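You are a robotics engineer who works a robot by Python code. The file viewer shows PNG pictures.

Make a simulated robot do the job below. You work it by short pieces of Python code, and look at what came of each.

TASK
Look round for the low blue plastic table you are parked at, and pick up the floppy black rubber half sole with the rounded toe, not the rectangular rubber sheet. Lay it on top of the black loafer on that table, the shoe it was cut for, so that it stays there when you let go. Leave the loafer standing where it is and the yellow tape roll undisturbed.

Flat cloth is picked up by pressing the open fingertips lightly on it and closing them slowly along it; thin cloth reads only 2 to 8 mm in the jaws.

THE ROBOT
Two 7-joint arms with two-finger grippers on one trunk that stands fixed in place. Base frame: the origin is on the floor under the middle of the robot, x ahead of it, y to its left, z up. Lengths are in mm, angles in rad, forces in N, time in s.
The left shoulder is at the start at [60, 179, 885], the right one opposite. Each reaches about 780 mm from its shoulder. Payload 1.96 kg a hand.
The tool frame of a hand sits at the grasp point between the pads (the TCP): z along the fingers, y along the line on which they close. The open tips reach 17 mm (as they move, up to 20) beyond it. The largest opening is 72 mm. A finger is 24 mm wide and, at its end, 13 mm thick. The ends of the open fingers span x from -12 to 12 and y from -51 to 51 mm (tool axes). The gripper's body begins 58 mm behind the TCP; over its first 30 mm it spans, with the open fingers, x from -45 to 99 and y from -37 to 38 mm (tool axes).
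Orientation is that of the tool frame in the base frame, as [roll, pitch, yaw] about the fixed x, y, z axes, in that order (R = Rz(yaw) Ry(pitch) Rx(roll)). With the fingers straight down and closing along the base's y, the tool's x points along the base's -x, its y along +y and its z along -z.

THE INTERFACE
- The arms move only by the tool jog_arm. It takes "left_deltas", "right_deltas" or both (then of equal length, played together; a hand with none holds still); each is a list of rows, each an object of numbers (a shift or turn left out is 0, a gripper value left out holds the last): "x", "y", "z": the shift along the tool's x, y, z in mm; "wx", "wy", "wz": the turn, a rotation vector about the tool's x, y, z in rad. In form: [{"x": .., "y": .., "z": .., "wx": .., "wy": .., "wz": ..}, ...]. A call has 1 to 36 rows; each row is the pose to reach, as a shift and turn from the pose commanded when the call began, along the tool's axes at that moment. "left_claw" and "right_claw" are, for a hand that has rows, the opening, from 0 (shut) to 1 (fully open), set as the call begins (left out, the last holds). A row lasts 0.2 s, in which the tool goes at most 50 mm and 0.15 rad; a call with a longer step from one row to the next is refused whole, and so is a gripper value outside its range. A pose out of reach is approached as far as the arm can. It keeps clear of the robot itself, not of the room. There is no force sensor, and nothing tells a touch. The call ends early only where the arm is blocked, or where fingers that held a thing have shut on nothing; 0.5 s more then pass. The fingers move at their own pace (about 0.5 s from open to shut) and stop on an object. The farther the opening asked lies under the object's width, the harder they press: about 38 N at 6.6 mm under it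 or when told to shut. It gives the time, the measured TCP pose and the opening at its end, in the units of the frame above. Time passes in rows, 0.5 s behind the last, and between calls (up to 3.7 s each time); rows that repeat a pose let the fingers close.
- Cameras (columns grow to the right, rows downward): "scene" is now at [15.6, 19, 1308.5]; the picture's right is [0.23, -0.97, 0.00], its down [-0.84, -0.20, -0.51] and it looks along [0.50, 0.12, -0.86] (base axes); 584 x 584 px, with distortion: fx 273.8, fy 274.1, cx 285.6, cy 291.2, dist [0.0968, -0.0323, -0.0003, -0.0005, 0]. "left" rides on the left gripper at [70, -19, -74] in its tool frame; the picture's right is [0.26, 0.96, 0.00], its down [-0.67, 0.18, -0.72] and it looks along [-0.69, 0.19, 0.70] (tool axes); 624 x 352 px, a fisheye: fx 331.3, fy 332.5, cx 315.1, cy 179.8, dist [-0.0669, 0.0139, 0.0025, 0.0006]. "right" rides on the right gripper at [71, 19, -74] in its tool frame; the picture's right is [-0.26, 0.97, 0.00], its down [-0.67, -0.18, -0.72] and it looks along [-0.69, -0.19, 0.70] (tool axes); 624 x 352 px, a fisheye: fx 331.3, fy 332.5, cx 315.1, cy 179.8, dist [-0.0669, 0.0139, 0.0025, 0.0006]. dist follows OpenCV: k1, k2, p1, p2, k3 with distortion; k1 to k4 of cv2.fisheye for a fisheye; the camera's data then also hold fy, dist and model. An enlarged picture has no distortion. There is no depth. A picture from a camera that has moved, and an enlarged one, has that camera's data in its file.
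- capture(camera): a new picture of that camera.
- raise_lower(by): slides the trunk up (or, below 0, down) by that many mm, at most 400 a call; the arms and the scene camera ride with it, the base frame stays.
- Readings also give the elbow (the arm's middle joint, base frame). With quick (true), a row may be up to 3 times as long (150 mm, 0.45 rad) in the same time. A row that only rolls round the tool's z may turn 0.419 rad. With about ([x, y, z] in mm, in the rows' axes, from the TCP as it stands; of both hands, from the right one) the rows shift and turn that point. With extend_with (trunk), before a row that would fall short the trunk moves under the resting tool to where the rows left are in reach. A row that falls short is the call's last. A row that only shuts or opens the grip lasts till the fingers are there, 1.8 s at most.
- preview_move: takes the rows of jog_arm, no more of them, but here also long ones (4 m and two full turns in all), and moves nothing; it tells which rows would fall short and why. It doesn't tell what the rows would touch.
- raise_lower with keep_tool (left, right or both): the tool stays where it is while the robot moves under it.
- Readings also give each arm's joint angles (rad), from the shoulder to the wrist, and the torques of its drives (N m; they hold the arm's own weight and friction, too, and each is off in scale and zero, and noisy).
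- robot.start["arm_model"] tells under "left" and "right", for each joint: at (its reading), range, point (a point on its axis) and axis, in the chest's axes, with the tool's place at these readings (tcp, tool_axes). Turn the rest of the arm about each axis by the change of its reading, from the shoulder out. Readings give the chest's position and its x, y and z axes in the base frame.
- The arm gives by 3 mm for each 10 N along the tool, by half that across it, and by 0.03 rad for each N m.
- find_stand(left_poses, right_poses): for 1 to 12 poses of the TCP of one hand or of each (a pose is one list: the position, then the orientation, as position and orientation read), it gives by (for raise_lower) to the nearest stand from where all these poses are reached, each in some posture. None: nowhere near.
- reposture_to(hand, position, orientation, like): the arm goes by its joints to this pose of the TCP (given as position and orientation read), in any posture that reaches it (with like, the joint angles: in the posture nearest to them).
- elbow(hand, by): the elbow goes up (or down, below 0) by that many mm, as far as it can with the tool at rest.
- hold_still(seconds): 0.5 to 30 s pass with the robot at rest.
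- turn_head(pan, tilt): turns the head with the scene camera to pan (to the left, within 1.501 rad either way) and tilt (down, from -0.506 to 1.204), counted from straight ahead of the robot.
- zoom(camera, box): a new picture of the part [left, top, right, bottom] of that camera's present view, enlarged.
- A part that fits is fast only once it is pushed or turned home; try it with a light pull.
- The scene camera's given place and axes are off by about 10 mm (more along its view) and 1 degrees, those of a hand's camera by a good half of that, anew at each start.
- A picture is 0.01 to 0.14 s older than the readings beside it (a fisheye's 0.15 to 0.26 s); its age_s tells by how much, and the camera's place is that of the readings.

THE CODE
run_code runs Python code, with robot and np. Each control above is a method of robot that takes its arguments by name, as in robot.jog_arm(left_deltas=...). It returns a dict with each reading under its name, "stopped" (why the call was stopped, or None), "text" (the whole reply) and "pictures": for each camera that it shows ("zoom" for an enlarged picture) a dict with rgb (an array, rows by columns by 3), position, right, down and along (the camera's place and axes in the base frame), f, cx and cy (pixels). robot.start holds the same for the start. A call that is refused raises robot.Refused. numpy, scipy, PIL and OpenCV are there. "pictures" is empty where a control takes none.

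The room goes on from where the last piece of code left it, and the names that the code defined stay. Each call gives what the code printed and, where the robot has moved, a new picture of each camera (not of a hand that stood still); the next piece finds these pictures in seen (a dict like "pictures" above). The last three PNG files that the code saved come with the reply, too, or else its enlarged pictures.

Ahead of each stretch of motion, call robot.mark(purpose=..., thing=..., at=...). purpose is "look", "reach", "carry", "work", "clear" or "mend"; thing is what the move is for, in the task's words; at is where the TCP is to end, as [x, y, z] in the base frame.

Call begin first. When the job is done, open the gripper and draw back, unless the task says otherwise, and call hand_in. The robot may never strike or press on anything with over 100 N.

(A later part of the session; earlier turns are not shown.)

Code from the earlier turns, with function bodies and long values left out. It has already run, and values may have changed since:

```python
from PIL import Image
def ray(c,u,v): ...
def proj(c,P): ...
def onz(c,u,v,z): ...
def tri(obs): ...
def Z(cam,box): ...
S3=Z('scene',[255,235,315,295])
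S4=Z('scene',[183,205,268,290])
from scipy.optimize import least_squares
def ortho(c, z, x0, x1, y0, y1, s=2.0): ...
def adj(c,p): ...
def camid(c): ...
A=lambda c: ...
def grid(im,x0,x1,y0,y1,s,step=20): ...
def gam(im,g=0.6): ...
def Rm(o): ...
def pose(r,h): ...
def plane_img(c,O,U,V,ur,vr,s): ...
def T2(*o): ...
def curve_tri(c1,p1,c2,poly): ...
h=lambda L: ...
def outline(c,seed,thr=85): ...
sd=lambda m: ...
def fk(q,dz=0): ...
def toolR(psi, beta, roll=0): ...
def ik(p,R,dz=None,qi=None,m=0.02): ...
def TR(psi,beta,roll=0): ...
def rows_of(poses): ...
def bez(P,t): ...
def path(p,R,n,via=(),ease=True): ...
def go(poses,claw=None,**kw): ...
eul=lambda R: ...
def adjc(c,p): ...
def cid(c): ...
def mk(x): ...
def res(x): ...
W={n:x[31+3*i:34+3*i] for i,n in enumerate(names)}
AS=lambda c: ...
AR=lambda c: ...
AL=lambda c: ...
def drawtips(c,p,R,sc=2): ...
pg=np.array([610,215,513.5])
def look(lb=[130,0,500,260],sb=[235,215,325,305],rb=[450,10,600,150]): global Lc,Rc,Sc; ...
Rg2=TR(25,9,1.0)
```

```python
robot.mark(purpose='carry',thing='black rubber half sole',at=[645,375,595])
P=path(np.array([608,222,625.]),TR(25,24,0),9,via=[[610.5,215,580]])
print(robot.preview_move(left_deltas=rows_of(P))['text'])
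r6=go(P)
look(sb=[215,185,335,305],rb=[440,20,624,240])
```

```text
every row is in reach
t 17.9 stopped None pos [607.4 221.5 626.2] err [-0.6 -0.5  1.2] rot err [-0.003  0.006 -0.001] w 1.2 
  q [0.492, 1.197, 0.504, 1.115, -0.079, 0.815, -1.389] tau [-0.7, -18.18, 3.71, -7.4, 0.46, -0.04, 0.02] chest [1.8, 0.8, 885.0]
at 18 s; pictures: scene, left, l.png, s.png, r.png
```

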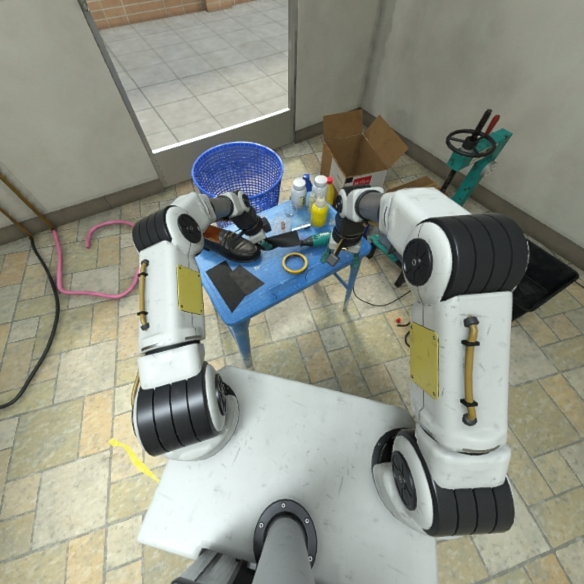

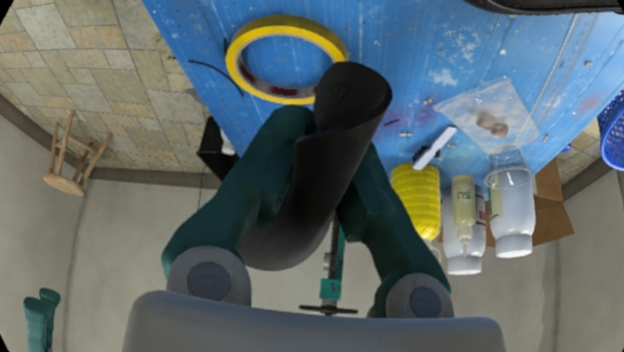

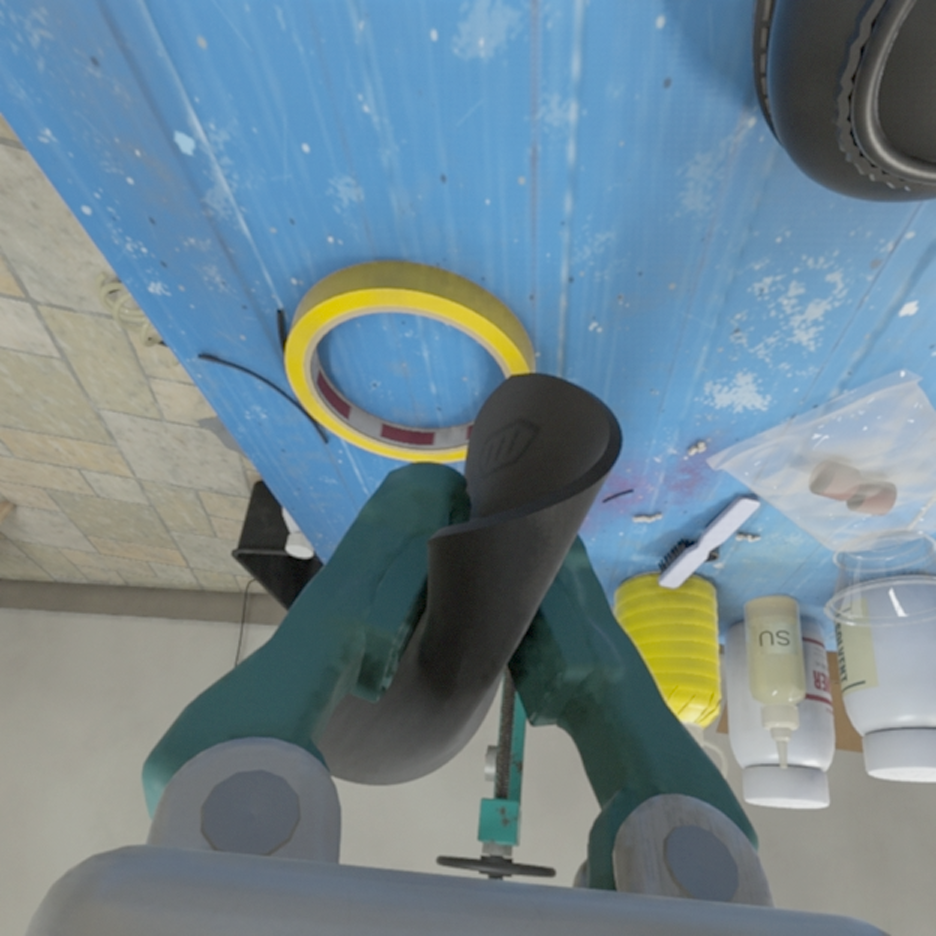

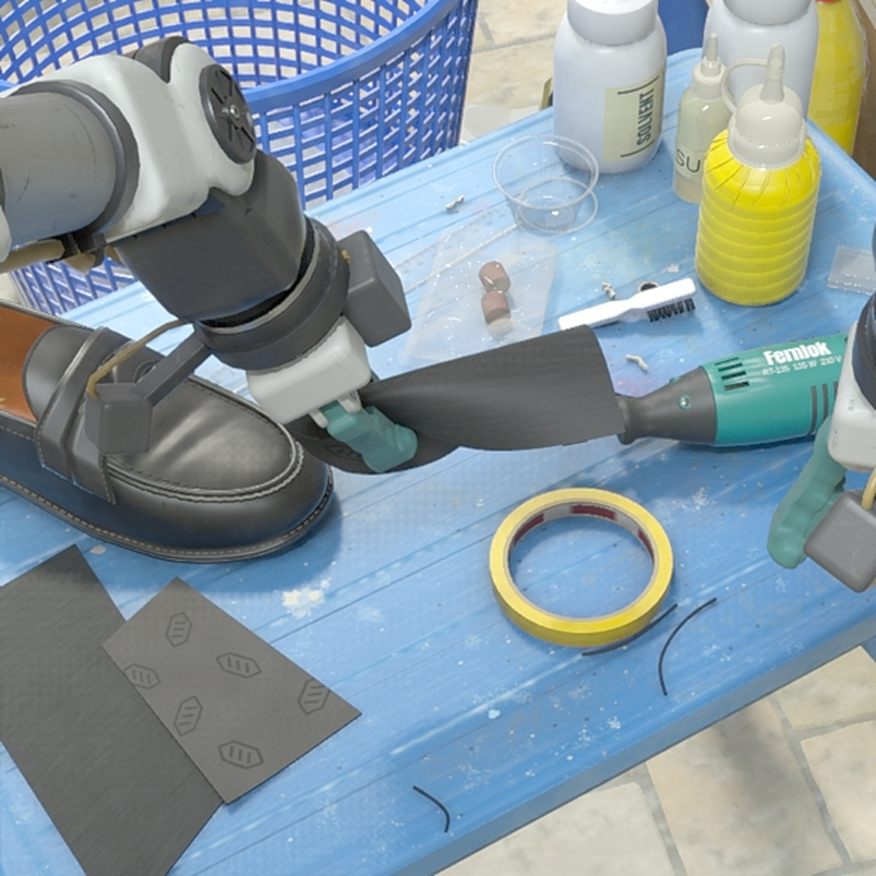

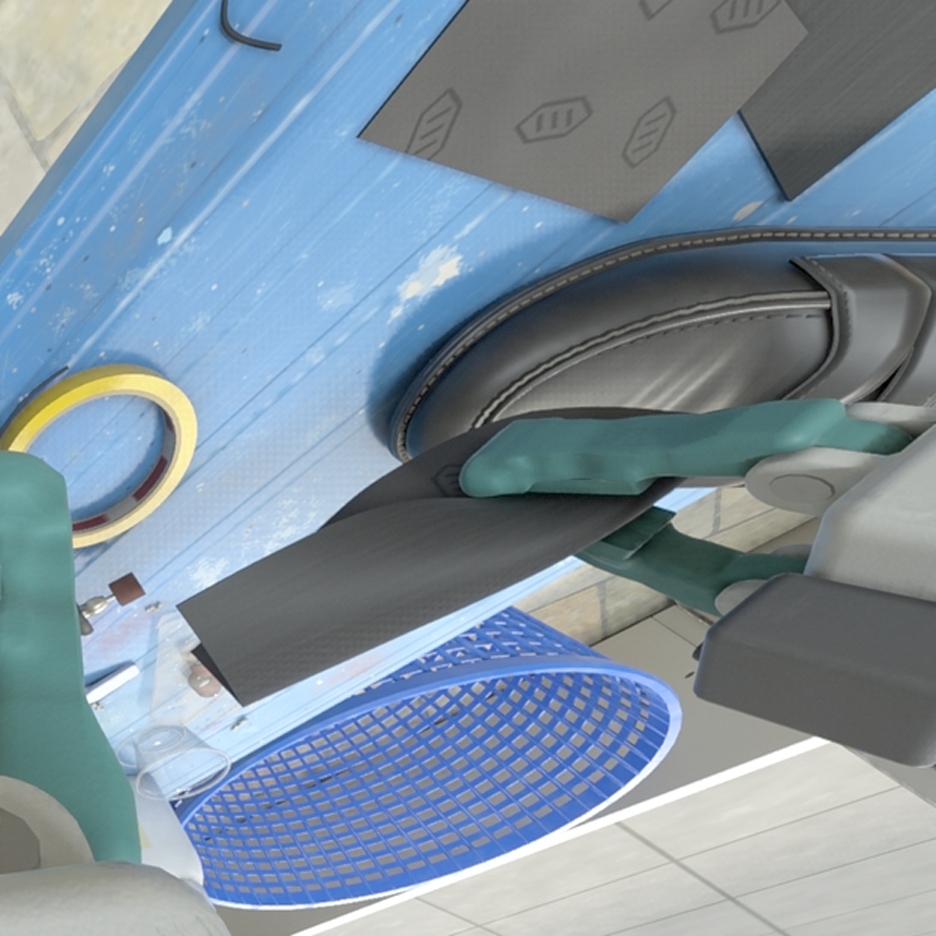

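```python
p6,R6=pose(r6,'left');L6,S6,R6c=Lc,Sc,Rc
u15=lambda u:(u+.5)/1.5-.5
def T15(*o): return tri([(c,u15(u),u15(v)) for c,u,v in o])
def intool(P,p=None,R=None): return (R6.T@(np.array(P)-p6)).round(1)
a=T15((AS(S6),622,432),(AR(R6c),178,606));print('heel near corner',a,intool(a[0]))
a=T15((AS(S6),592,326),(AR(R6c),243,706));print('heel ridge',a,intool(a[0]))
a=T15((AS(S6),458,448),(AR(R6c),325,527));print('crossing',a,intool(a[0]))
for n,o in {'spot':((AS(S6),494,715),(AR(R6c),165,236),(AL(L6),184,143)),'drumscrew':((AR(R6c),153,606),(AL(L6),697,448)),'w3':((AS(S6),665,694),(AL(L6),201,356))}.items(): print(n,T15(*o))
# tape centre from its yellow pixels
def tape_fit(c,px,z):
    Q=np.array([onz(c,u,v,z)[:2] for u,v in px]);s=least_squares(lambda q:np.linalg.norm(Q-q,axis=1)-47.5,[645,140]);return s.x.round(1),s.fun.round(1)
print(tape_fit(AS(S3),[(400,155),(450,177),(484,218),(493,255),(483,292),(430,333),(380,340)],503.2))
print(tape_fit(AS(S6),[(u15(a),u15(b)) for a,b in [(578,487),(640,506),(673,553),(650,605),(585,626),(520,606),(490,556),(515,508)]],503.2))
Image.fromarray(np.hstack([drawtips(AS(S6),p6,R6)[300:900,200:800],drawtips(AR(R6c),p6,R6)[350:950,400:1000]])).save('o2.png')
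tip=p6+R6@[0,0,20]
print(proj(AS(S6),tip)*1.5,proj(AR(R6c),tip)*1.5,proj(AL(L6),tip)*1.5)
Image.fromarray(np.hstack([plane_img(c,p6,R6[:,0],R6[:,2],(-120,70),(-70,70),4) for c in (AS(S6),AR(R6c))])).save('o1.png')
Sx=Z('scene',[248,215,305,272]);Image.fromarray(gam(Sx['rgb'],0.5)).save('o3.png')
for psi in (0,10,20):
  for roll in (15,20,25,30):
    print(psi,roll,ik(np.array([632,455,605.]),TR(psi,10,roll),dz=0,qi=np.array(r6['left_joint angles'])))
```

```text
heel near corner (array([619.9, 110.5, 629.9]), [0.2, 0.2]) [-98.4 -35.8  39. ]
heel ridge (array([666.1, 134.8, 643.3]), [0.6, 0.6]) [-101.6   16.4   25.9]
crossing (array([642.3, 192. , 576.4]), [2.7, 2.7]) [-18.   19.   62.3]
spot (array([548.1, 152.6, 493.2]), [0.8, 0.3, 0.5])
drumscrew (array([752.5, 178.6, 495.9]), [0.1, 0.1])
w3 (array([577.5,  73.8, 495.1]), [0.3, 0.3])
(array([650.3, 139.2]), array([-0.8, -0.8, -0.7,  0.4,  1.2,  0.1, -2.2]))
(array([645.5, 130.6]), array([-2.8, -3.1, -1. , -1.6, -3.2, -2.8, -1. , -1.9]))
[[394.21455638 438.78410398]] [[492.20588963 476.32088724]] [[460.43710123 533.31238759]]
0 15 (32.6, array([ 0.61,  1.47,  0.29,  0.54, -0.  ,  0.94, -2.19, -0.  ]))
0 20 (18.9, array([ 0.63,  1.52,  0.35,  0.47, -0.  ,  0.94, -2.24,  0.  ]))
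0 25 (6.8, array([ 0.64,  1.58,  0.41,  0.38, -0.  ,  0.94, -2.3 ,  0.  ]))
0 30 (0.0, array([ 0.65,  1.54,  0.31,  0.47,  0.21,  0.84, -2.42,  0.  ]))
10 15 (22.9, array([ 0.59,  1.49,  0.27,  0.49, -0.  ,  0.94, -2.01, -0.  ]))
10 20 (8.4, array([ 0.6 ,  1.55,  0.31,  0.39, -0.  ,  0.94, -2.06, -0.  ]))
10 25 (0.0, array([ 0.63,  1.52,  0.36,  0.49,  0.  ,  0.83, -2.11,  0.  ]))
10 30 (0.0, array([ 0.7 ,  1.43,  0.41,  0.71,  0.02,  0.64, -2.18,  0.  ]))
20 15 (14.7, array([ 0.56,  1.52,  0.23,  0.44, -0.  ,  0.94, -1.82, -0.  ]))
20 20 (0.1, array([ 0.56,  1.59,  0.25,  0.31,  0.  ,  0.94, -1.86,  0.  ]))
20 25 (0.0, array([ 0.61,  1.42,  0.24,  0.67,  0.06,  0.68, -1.92,  0.  ]))
20 30 (0.0, array([ 0.69,  1.37,  0.37,  0.84, -0.05,  0.51, -1.92,  0.  ]))
at 22 s; pictures: o2.png, o1.png, o3.png
```

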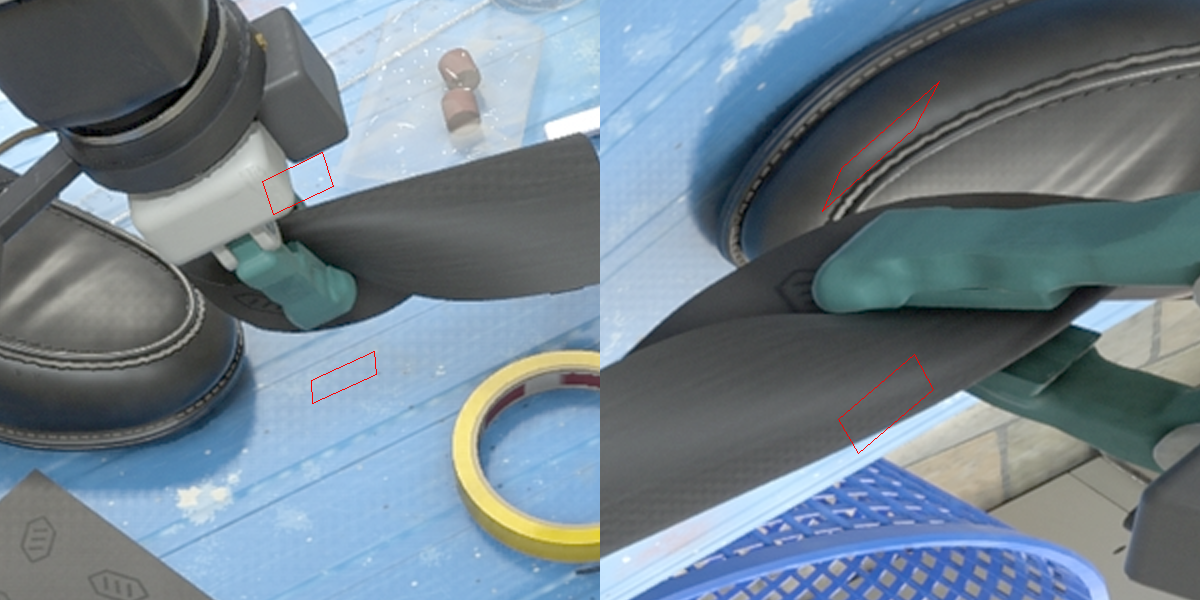

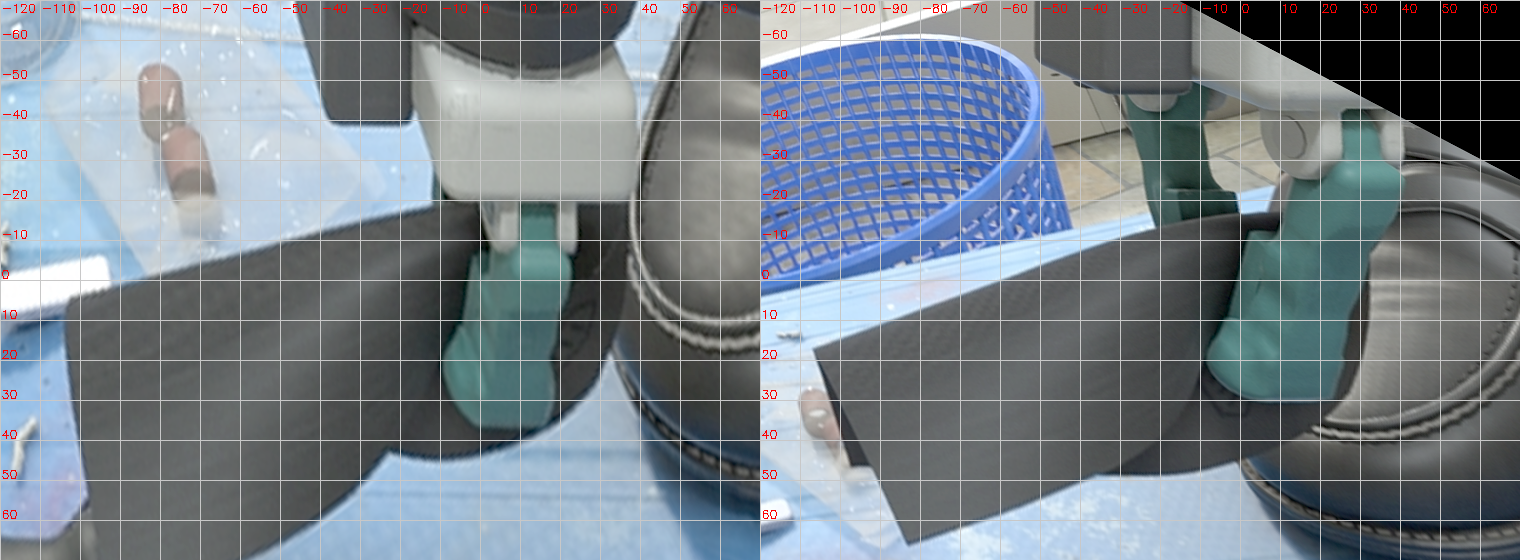

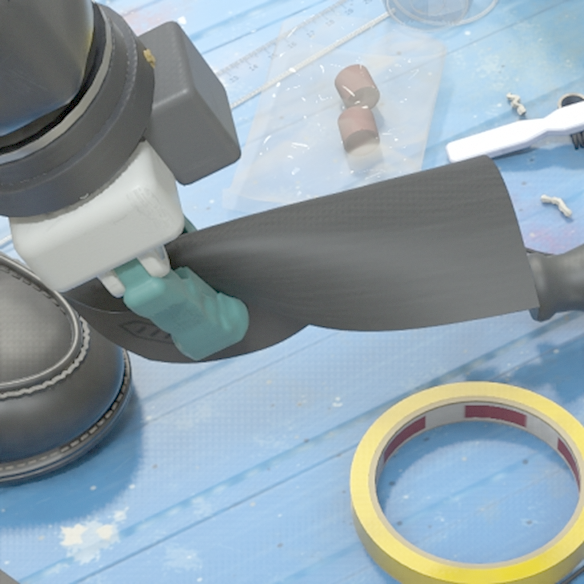

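```python
for y in (450,465):
 for psi in (0,5,10):
  for roll in (26,30,34):
    Rp=TR(psi,21,roll);pp=np.array([636,y,600.])
    print(y,psi,roll,ik(pp,Rp,dz=0,qi=np.array(r6['left_joint angles'])),robot.preview_move(left_deltas=rows_of([(pp+[0,0,45],Rp),(pp-[0,0,8],Rp)]))['text'][:90])
```

```text
450 0 26 (30.9, array([ 0.74,  1.56,  0.57,  0.51, -0.  ,  0.94, -2.41, -0.  ])) left hand would fall short: row 1, 2 (row 1: joint 6 at its end (1 is at the shoulder); sh
450 0 30 (22.6, array([ 0.75,  1.6 ,  0.63,  0.46, -0.  ,  0.94, -2.47,  0.  ])) left hand would fall short: row 1, 2 (row 1: joint 6 at its end (1 is at the shoulder); sh
450 0 34 (15.3, array([ 0.75,  1.64,  0.68,  0.41, -0.  ,  0.94, -2.53,  0.  ])) left hand would fall short: row 1, 2 (row 1: joint 6 at its end (1 is at the shoulder); sh
450 5 26 (21.7, array([ 0.72,  1.59,  0.57,  0.45, -0.  ,  0.94, -2.33,  0.  ])) left hand would fall short: row 1, 2 (row 1: joint 6 at its end (1 is at the shoulder); sh
450 5 30 (13.2, array([ 0.72,  1.63,  0.62,  0.39, -0.  ,  0.94, -2.39,  0.  ])) left hand would fall short: row 1, 2 (row 1: joint 6 at its end (1 is at the shoulder); sh
450 5 34 (5.7, array([ 0.72,  1.67,  0.68,  0.33, -0.  ,  0.94, -2.45,  0.  ])) left hand would fall short: row 2 (row 2: joint 6 at its end (1 is at the shoulder); short
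450 10 26 (13.1, array([ 0.7 ,  1.61,  0.56,  0.39, -0.  ,  0.94, -2.25,  0.  ])) left hand would fall short: row 1, 2 (row 1: joint 6 at its end (1 is at the shoulder); sh
450 10 30 (4.6, array([ 0.69,  1.66,  0.61,  0.32, -0.  ,  0.94, -2.31,  0.  ])) left hand would fall short: row 2 (row 2: joint 6 at its end (1 is at the shoulder); short
450 10 34 (0.0, array([ 0.73,  1.61,  0.55,  0.44,  0.13,  0.84, -2.41,  0.  ])) every row is in reach
465 0 26 (37.9, array([ 0.75,  1.56,  0.57,  0.5 , -0.  ,  0.94, -2.42, -0.  ])) left hand would fall short: row 1, 2 (row 1: joint 6 at its end (1 is at the shoulder); sh
465 0 30 (29.8, array([ 0.76,  1.6 ,  0.63,  0.45, -0.  ,  0.94, -2.48,  0.  ])) left hand would fall short: row 1, 2 (row 1: joint 6 at its end (1 is at the shoulder); sh
465 0 34 (22.7, array([ 0.77,  1.64,  0.68,  0.41, -0.  ,  0.94, -2.54,  0.  ])) left hand would fall short: row 1, 2 (row 1: joint 6 at its end (1 is at the shoulder); sh
465 5 26 (28.7, array([ 0.74,  1.59,  0.57,  0.45, -0.  ,  0.94, -2.35, -0.  ])) left hand would fall short: row 1, 2 (row 1: joint 6 at its end (1 is at the shoulder); sh
465 5 30 (20.4, array([ 0.74,  1.63,  0.62,  0.39, -0.  ,  0.94, -2.41,  0.  ])) left hand would fall short: row 1, 2 (row 1: joint 6 at its end (1 is at the shoulder); sh
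465 5 34 (13.1, array([ 0.74,  1.67,  0.68,  0.33, -0.  ,  0.94, -2.47,  0.  ])) left hand would fall short: row 1, 2 (row 1: joint 6 at its end (1 is at the shoulder); sh
465 10 26 (20.2, array([ 0.71,  1.61,  0.56,  0.39, -0.  ,  0.94, -2.27,  0.  ])) left hand would fall short: row 1, 2 (row 1: joint 6 at its end (1 is at the shoulder); sh
465 10 30 (11.8, array([ 0.71,  1.66,  0.61,  0.32, -0.  ,  0.94, -2.33,  0.  ])) left hand would fall short: row 1, 2 (row 1: joint 6 at its end (1 is at the shoulder); sh
465 10 34 (4.7, array([ 0.71,  1.72,  0.74,  0.24, -0.09,  0.94, -2.38,  0.  ])) left hand would fall short: row 2 (row 2: joint 6 at its end (1 is at the shoulder); short
at 27 s; pictures: scene
```

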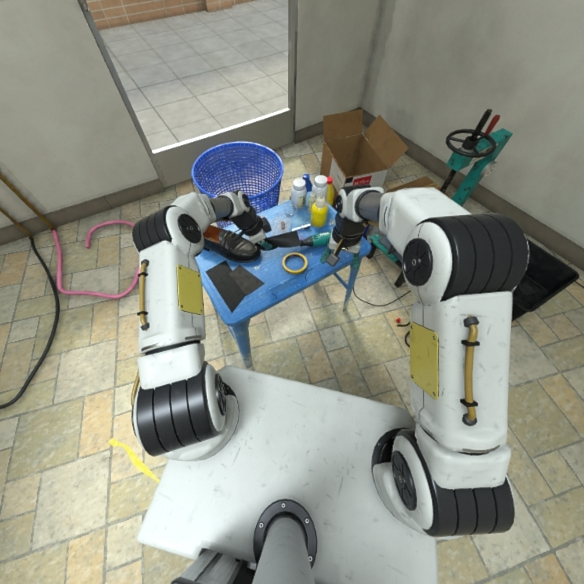

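```python
Rp=TR(12,11,30);pp=np.array([630,466,603.])
print(ik(pp-[0,0,12],Rp,dz=0,qi=np.array(r6['left_joint angles'])))
P=path(pp+[0,0,30],Rp,14,via=[[612,300,675],[630,450,690]])
t=robot.preview_move(left_deltas=rows_of(P+[(pp-[0,0,12],Rp)]))['text'];print(t)
if t.startswith('every'):
    robot.mark(purpose='carry',thing='black rubber half sole',at=[630,466,603])
    r7=go(P)
    look(lb=[60,0,560,330],sb=[170,190,280,300],rb=[540,30,624,190])
```

```text
(0.0, array([ 0.69,  1.51,  0.38,  0.6 ,  0.08,  0.67, -2.2 ,  0.  ]))
every row is in reach
t 31.1 stopped None pos [629.4 465.3 633.3] err [-0.6 -0.7  0.3] rot err [-0.003  0.003 -0.003] w 1.2 
  q [0.796, 1.367, 0.565, 0.794, -0.19, 0.653, -2.053] tau [-0.18, -19.15, 3.64, -8.09, 0.36, -0.52, -0.06] chest [1.7, 2.0, 884.1]
at 31 s; pictures: scene, left, l.png, s.png, r.png
```

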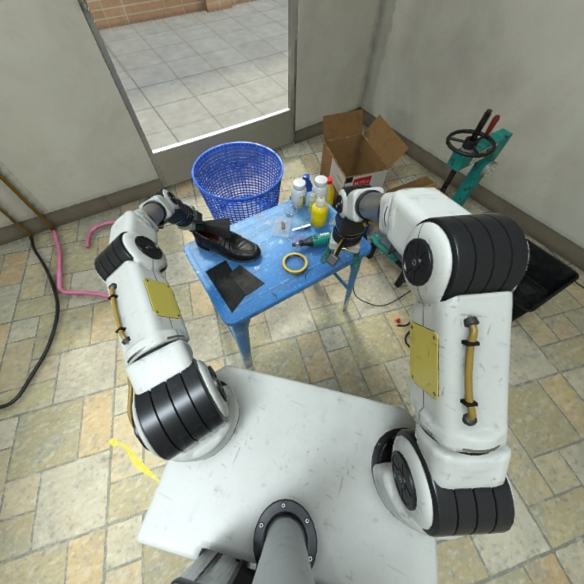

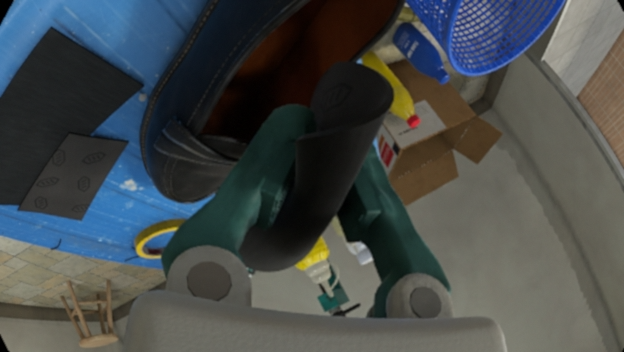

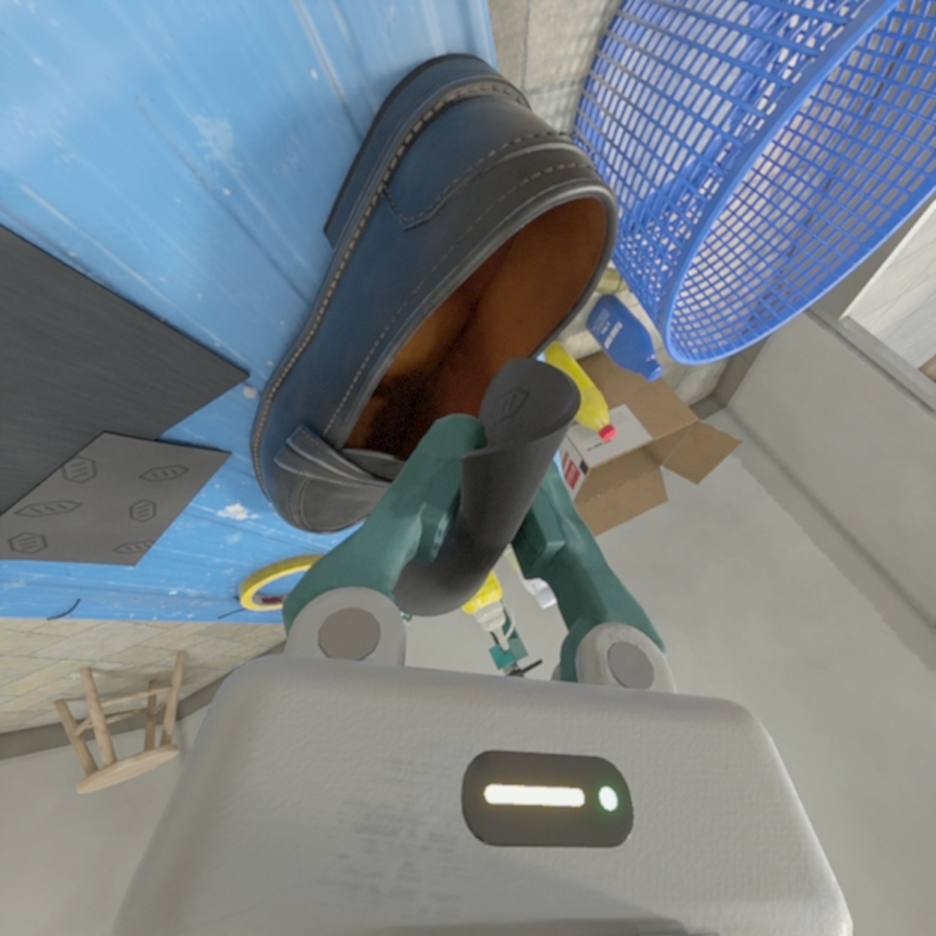

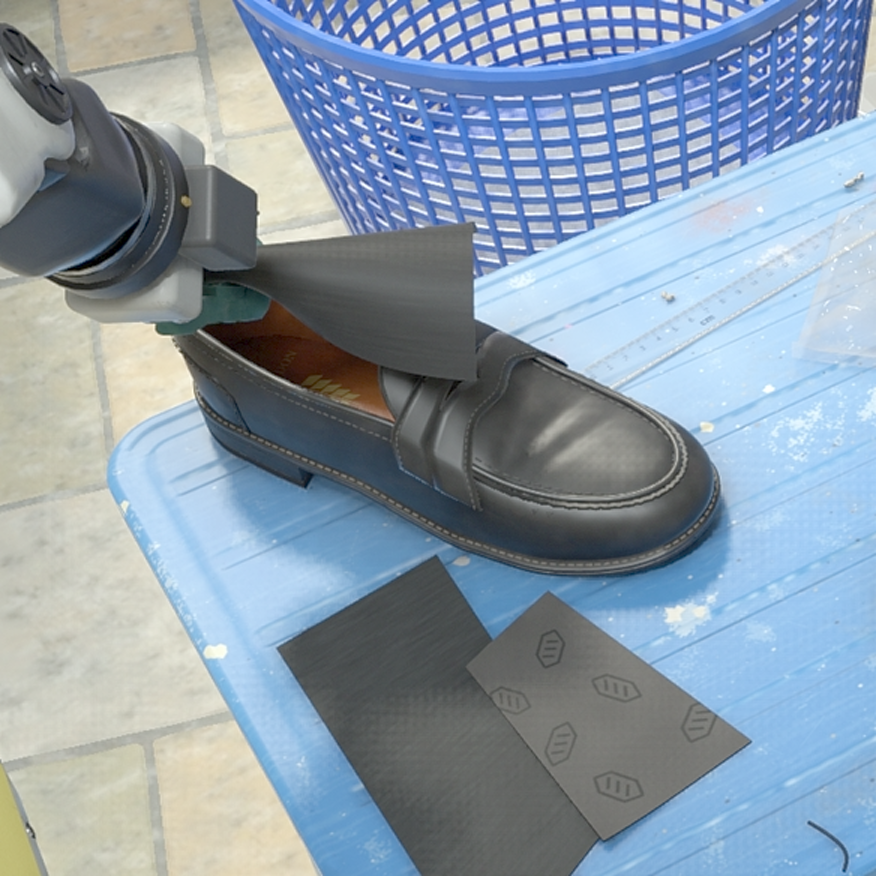

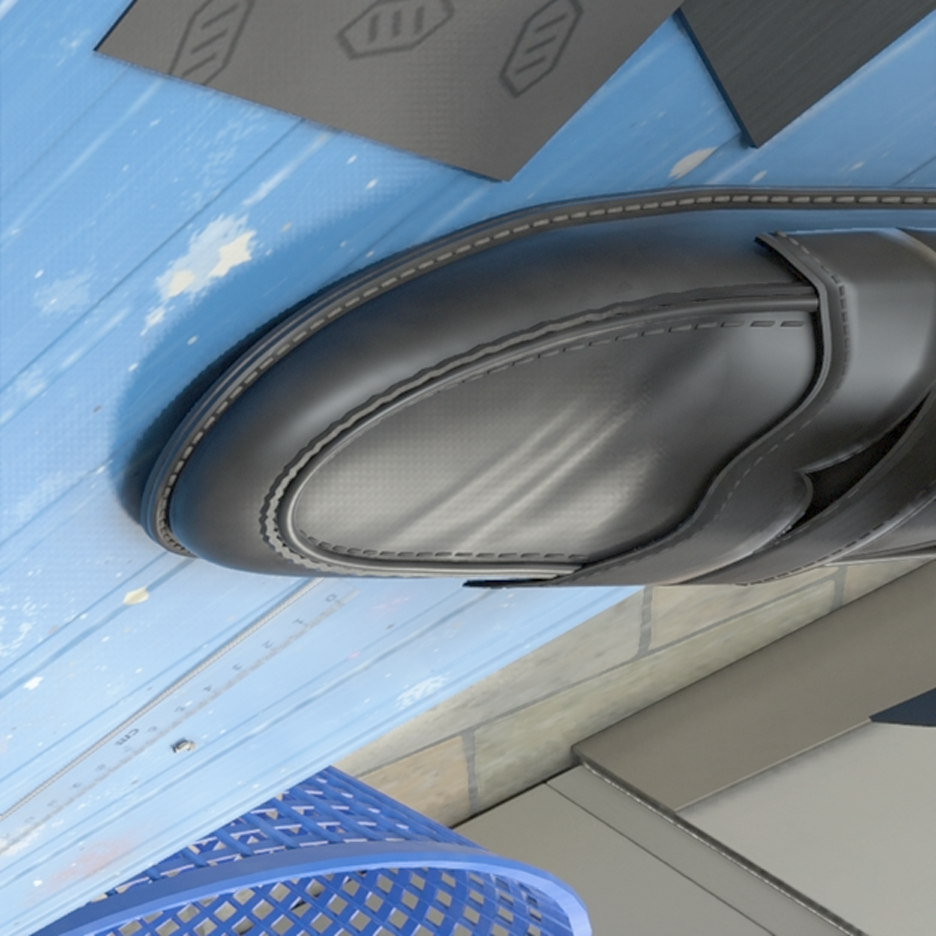

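```python
p7,R7=pose(r7,'left');L7,S7,R7c=Lc,Sc,Rc
a=T15((AS(S7),476,222),(AR(R7c),871,720));print('far corner',a,(R7.T@(a[0]-p7)).round(1))
nc=p7+R7@[-98.4,-35.8,39];print('near corner',nc.round(1),proj(AS(S7),nc)*1.5)
print('tips',(p7+R7@[0,0,20]).round(1))
for n,P_,uv in (('b_t',W['b_t'],(249,375)),('g_t',W['g_t'],(231,453)),('g_r',W['g_r'],(135,565)),('heel',[624.5,461.4,494],(323,231)),('spot3',W['spot3'],(250,392)),('collar',[622.4,402.8,557],(340,448))):
    print(n,(proj(AL(L7),P_)*1.5).round(1),uv)
h15=lambda L:[(u15(a),u15(b)) for a,b in L]
print('near collar');curve_tri(AS(S4),h([(490,521),(400,492),(300,452),(200,392),(140,335)]),AL(L7),h15([(335,450),(360,400),(400,335),(450,275),(500,230),(550,197),(590,187),(612,205)]))
print('far collar');curve_tri(AS(S4),h([(150,255),(230,240),(320,258),(420,291)]),AL(L7),h15([(600,190),(615,212),(610,255),(585,300),(555,335),(532,358)]))
print('tongue');curve_tri(AS(S4),h([(492,485),(482,440)]),AL(L7),h15([(342,450),(365,450),(385,454),(404,461)]))
```

```text
far corner (array([709.4, 387.3, 599.4]), [1.1, 1.1]) [-80.   36.4  76.9]
near corner [630.7 359.2 598.4] [[477.02104961 361.75208642]]
tips [639.8 463.7 616.3]
b_t [[243.5 376.9]] (249, 375)
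g_t [[228.3 454.6]] (231, 453)
g_r [[132.3 566.4]] (135, 565)
heel [[317.2 232.7]] (323, 231)
spot3 [[245.9 394.5]] (250, 392)
collar [[333.5 448. ]] (340, 448)
near collar
   (array([632.1, 413.1, 546.2]), [0.2, 0.2]) 41
   (array([621.1, 429.5, 565.7]), [0.6, 0.6]) 34
   (array([615. , 450.9, 580.9]), [0.0, 0.0]) 50
   (array([639.3, 492.2, 568. ]), [0.0, 0.0]) 173
   (array([652.3, 513.8, 571.1]), [0.0, 0.0]) 256
far collar
   (array([682.1, 524.2, 569.2]), [0.0, 0.0]) 50
   (array([711.2, 518.9, 548.4]), [0.0, 0.0]) 87
   (array([746.3, 516.4, 508.7]), [0.0, 0.0]) 37
   (array([786.7, 512.2, 460. ]), [1.9, 1.9]) 0
tongue
   (array([629.9, 408.2, 563.3]), [0.0, 0.0]) 89
   (array([638.6, 412.7, 570. ]), [0.0, 0.0]) 258
at 31 s; pictures: none, as the robot has not moved
```

```python
robot.mark(purpose='carry',thing='black rubber half sole',at=[626,468,604])
pp=np.array([626.5,469,605.])
r8=go(path(pp,Rp,4))
for cl in (0.14,0.28,0.42):
    r8=go(path(pp,Rp,1),claw=cl)
look(lb=[100,0,520,280],sb=[175,200,265,290],rb=[540,40,624,200])
```

```text
t 32.6 stopped None pos [626.8 470.  607. ] err [0.3 1.  2. ] rot err [-0.003  0.001 -0.002] w 1.2 
  q [0.794, 1.442, 0.571, 0.738, -0.19, 0.641, -2.091] tau [-0.82, -18.91, 3.34, -7.54, 0.32, -0.48, -0.02] chest [1.7, 2.0, 884.1]
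t 33.4 stopped None pos [627.1 468.1 607.4] err [ 0.6 -0.9  2.4] rot err [-0.003  0.002 -0.004] w 10.6 
  q [0.791, 1.443, 0.569, 0.733, -0.19, 0.644, -2.089] tau [-0.01, -20.04, 3.4, -7.18, 0.35, -0.6, -0.01] chest [1.7, 2.0, 884.1]
t 34.0 stopped None pos [625.8 469.3 606.8] err [-0.7  0.3  1.8] rot err [ 0.     0.001 -0.004] w 20.9 
  q [0.789, 1.447, 0.569, 0.726, -0.19, 0.649, -2.089] tau [-0.13, -19.58, 3.25, -7.43, 0.35, -0.51, 0.01] chest [1.8, 2.0, 884.1]
t 34.6 stopped None pos [626.7 468.9 607.1] err [ 0.2 -0.1  2.1] rot err [ 0.002  0.001 -0.004] w 30.2 
  q [0.787, 1.45, 0.569, 0.719, -0.19, 0.653, -2.089] tau [-0.03, -19.7, 3.28, -7.19, 0.38, -0.51, -0.03] chest [1.7, 2.0, 884.1]
at 35 s; pictures: scene, left, l.png, s.png, r.png
```

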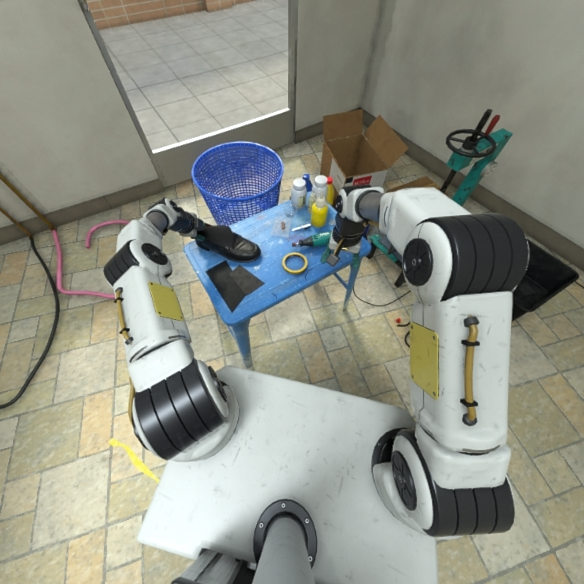

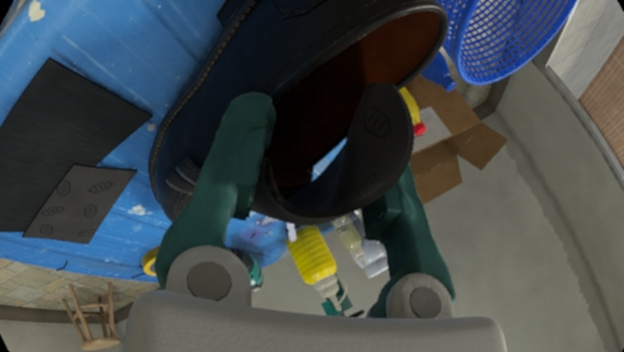

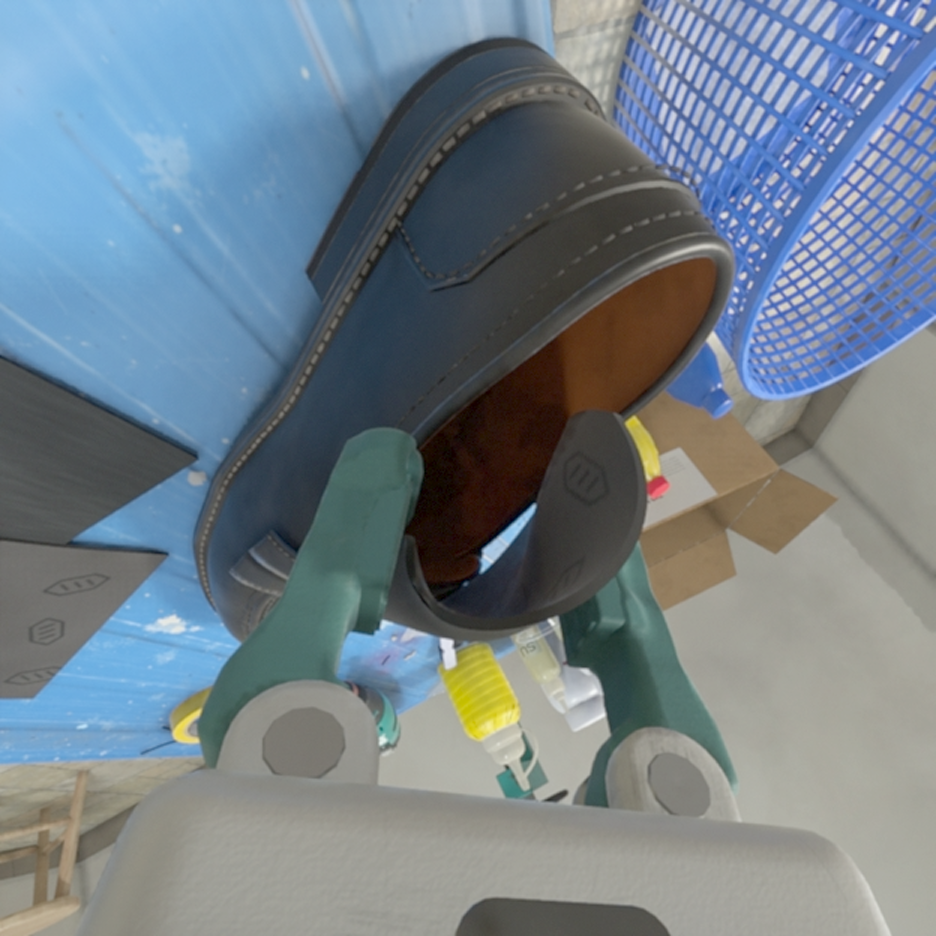

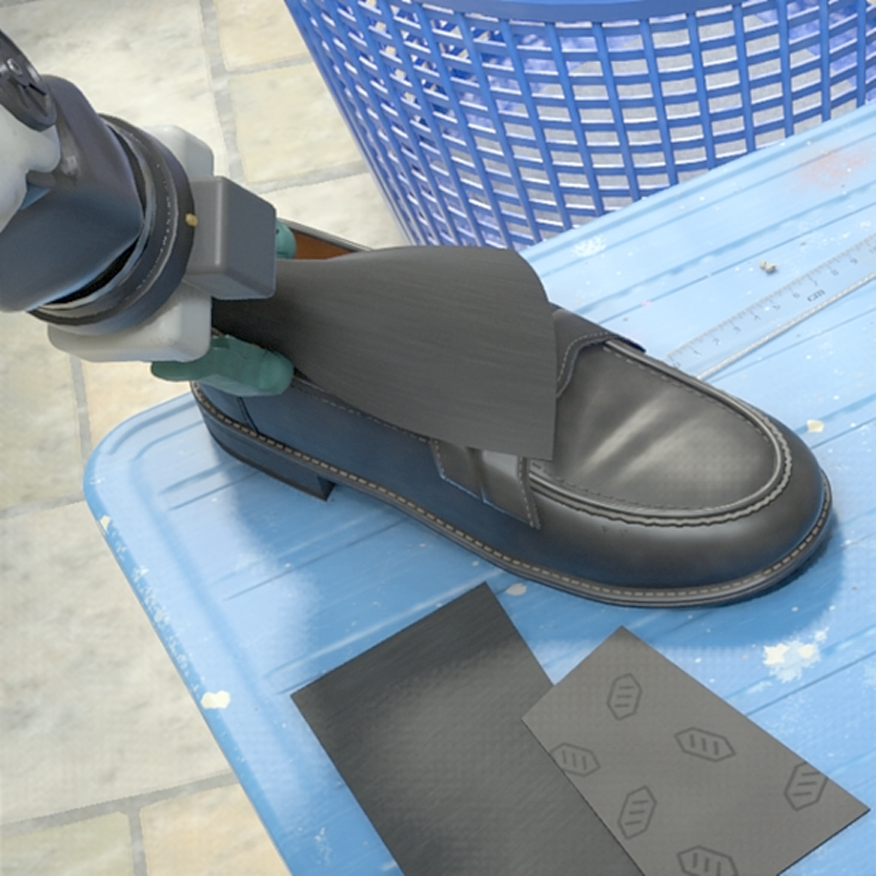

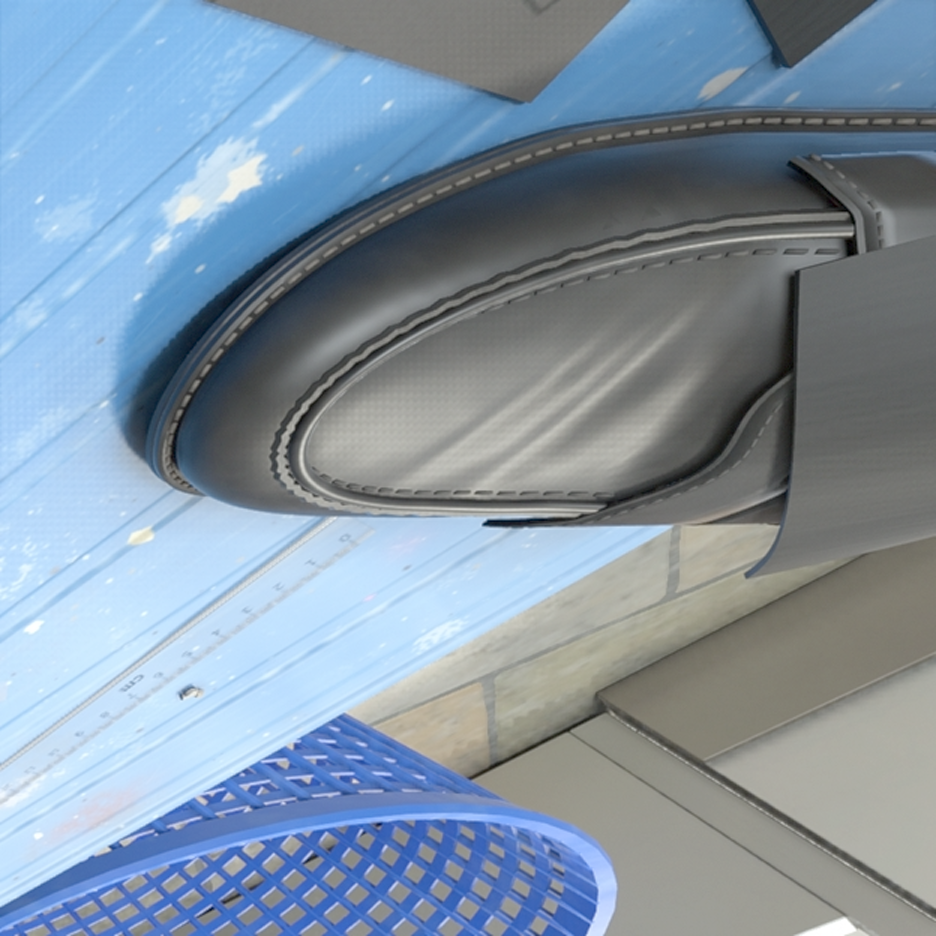

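```python
print(T15((AS(Sc),553,460),(AR(Rc),797,270)),T15((AS(Sc),515,251),(AR(Rc),747,576)))
for cl,d in ((0.54,[0,1,-1]),(0.66,[0,2,-4])):
    r9=go(path(pp+d,Rp,1),claw=cl)
look(lb=[100,0,520,280],sb=[175,200,265,290],rb=[540,40,624,200])
```

```text
(array([625.1, 360. , 543.9]), [0.0, 0.0]) (array([720.5, 407.6, 547.7]), [0.4, 0.4])
t 35.5 stopped None pos [627.9 469.2 606.7] err [ 1.4 -0.8  2.7] rot err [ 0.002 -0.    -0.005] w 39.2 
  q [0.787, 1.454, 0.569, 0.716, -0.19, 0.656, -2.091] tau [-0.27, -19.22, 3.24, -7.78, 0.35, -0.47, -0.04] chest [1.7, 2.0, 884.1]
t 36.2 stopped None pos [626.9 469.5 603.5] err [ 0.4 -1.5  2.5] rot err [-0.005  0.    -0.003] w 47.4 
  q [0.787, 1.466, 0.574, 0.702, -0.188, 0.653, -2.101] tau [0.21, -19.85, 3.11, -6.95, 0.34, -0.57, 0.02] chest [1.7, 2.0, 884.1]
at 36 s; pictures: scene, left, l.png, s.png, r.png
```

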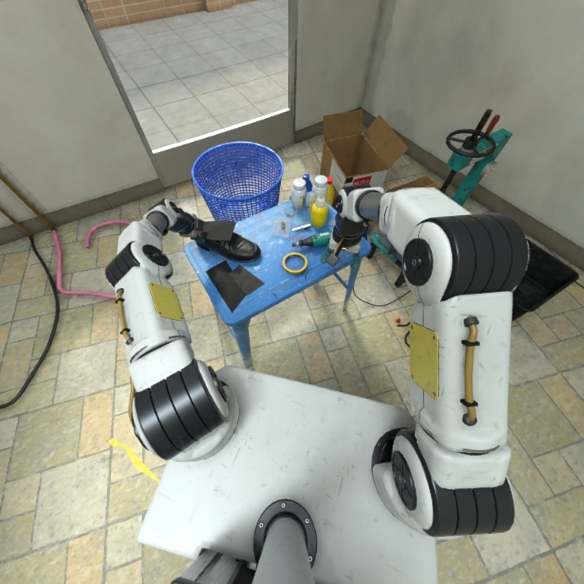

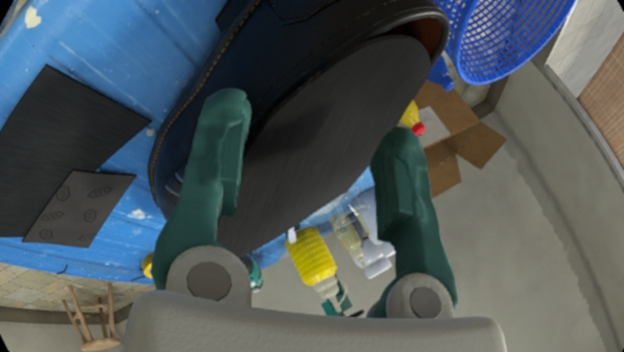

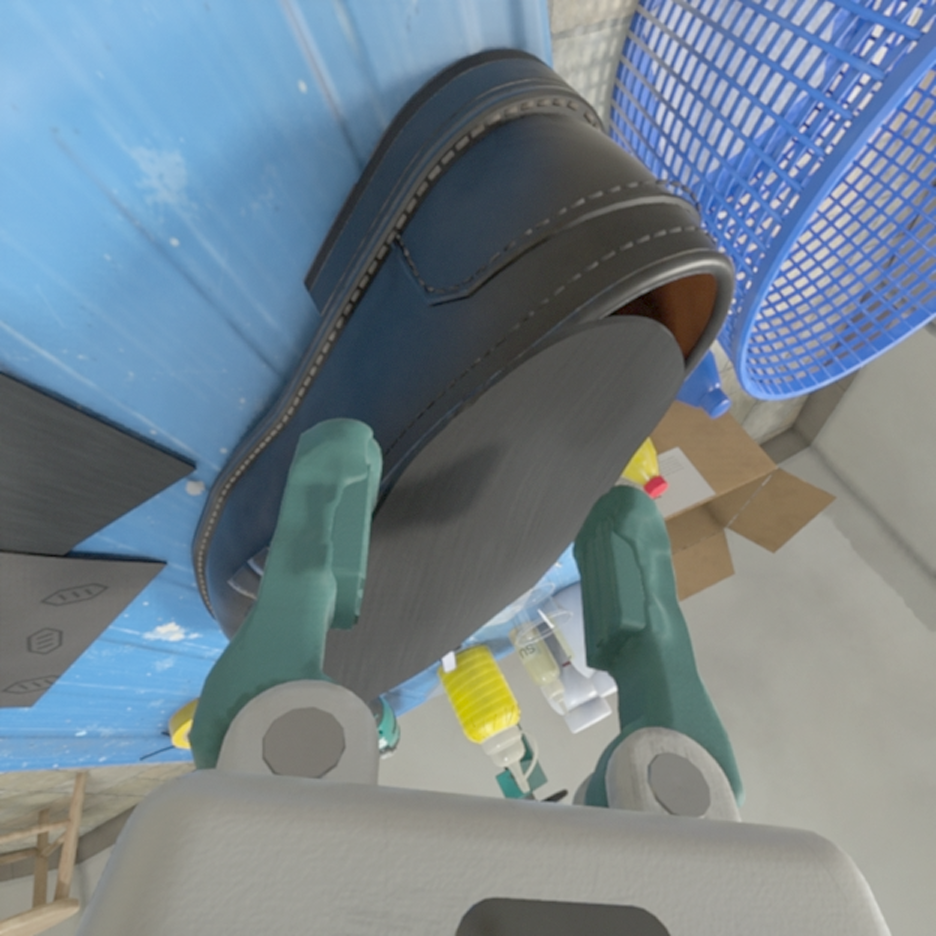

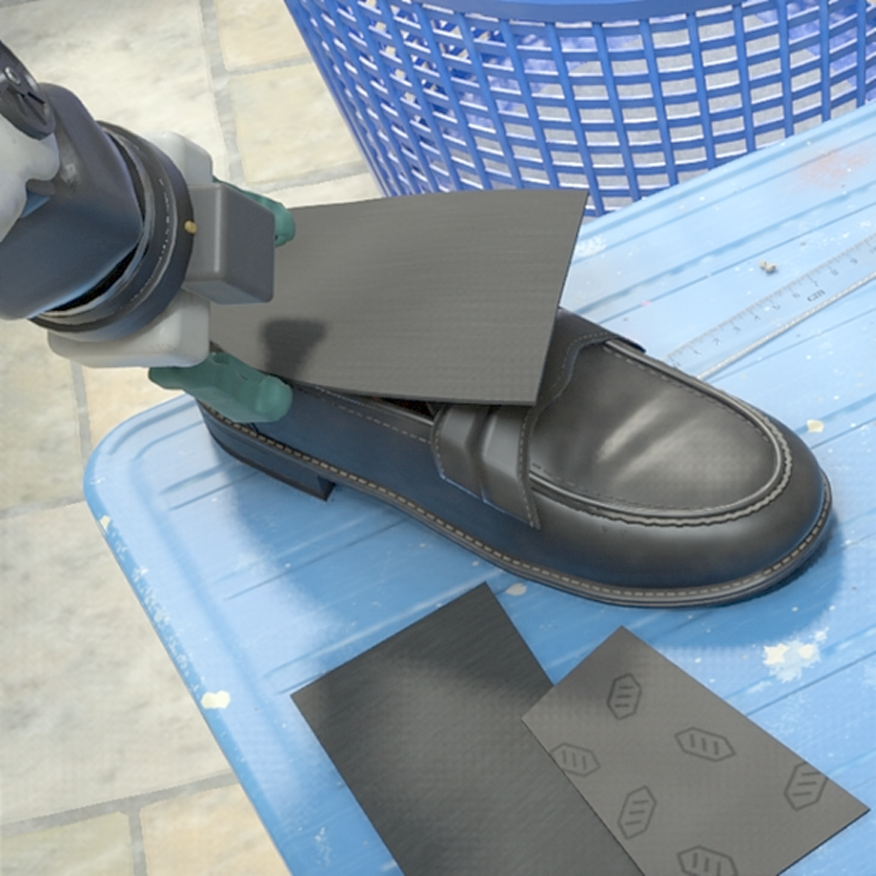

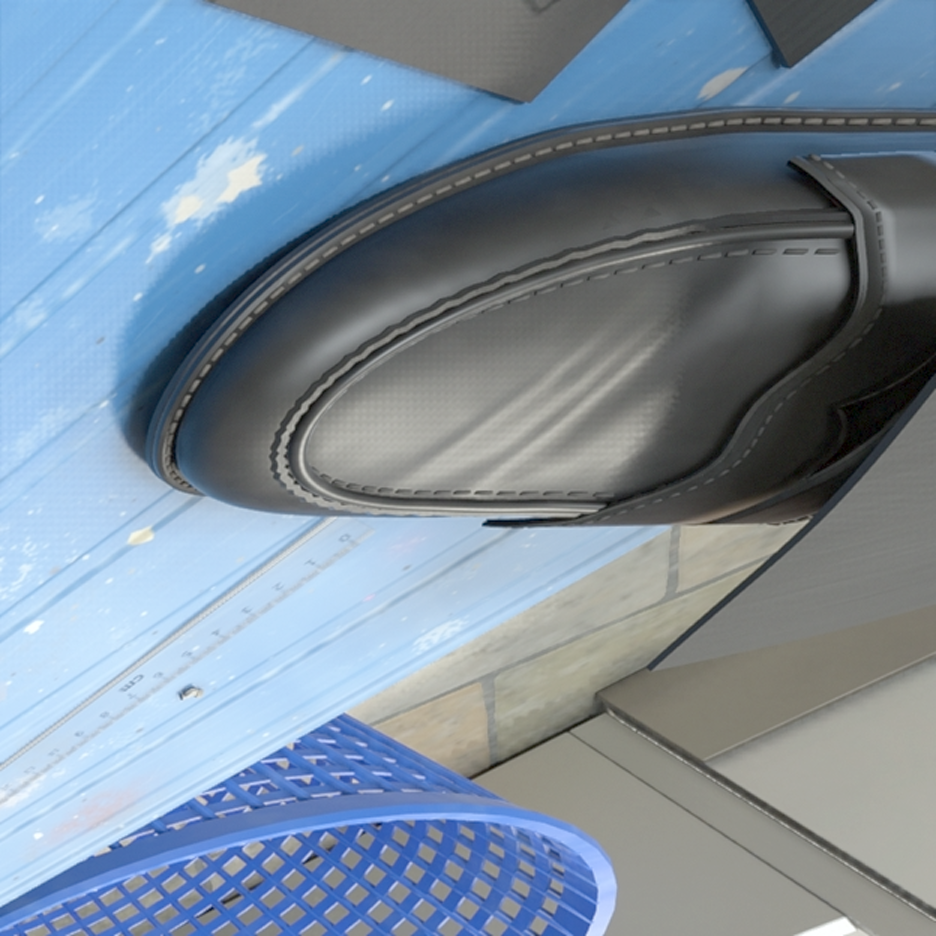

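```python
print('far corner',T15((AS(Sc),586,192),(AR(Rc),650,670)))
S9,L9=Sc,Lc
Sn=Z('scene',[175,200,265,290]);Ln=Z('left',[100,0,520,280])
print('change',np.abs(Sn['rgb'].astype(int)-S9['rgb']).mean(),(np.abs(Ln['rgb'].astype(int)-L9['rgb']).max(2)>30).mean())
b=(580,760,330,550)
Image.fromarray(np.hstack([grid(gam(ortho(c,577,*b,3)),*b,3) for c in (AS(Sn),AL(Ln))])).save('o1.png')
Image.fromarray(gam(Z('left',[200,20,460,220])['rgb'],0.45)).save('o2.png')
```

```text
far corner (array([738.8, 382.9, 563.6]), [2.2, 2.2])
change 1.369012713454682 0.0033386752136752135
at 37 s; pictures: o1.png, o2.png
```

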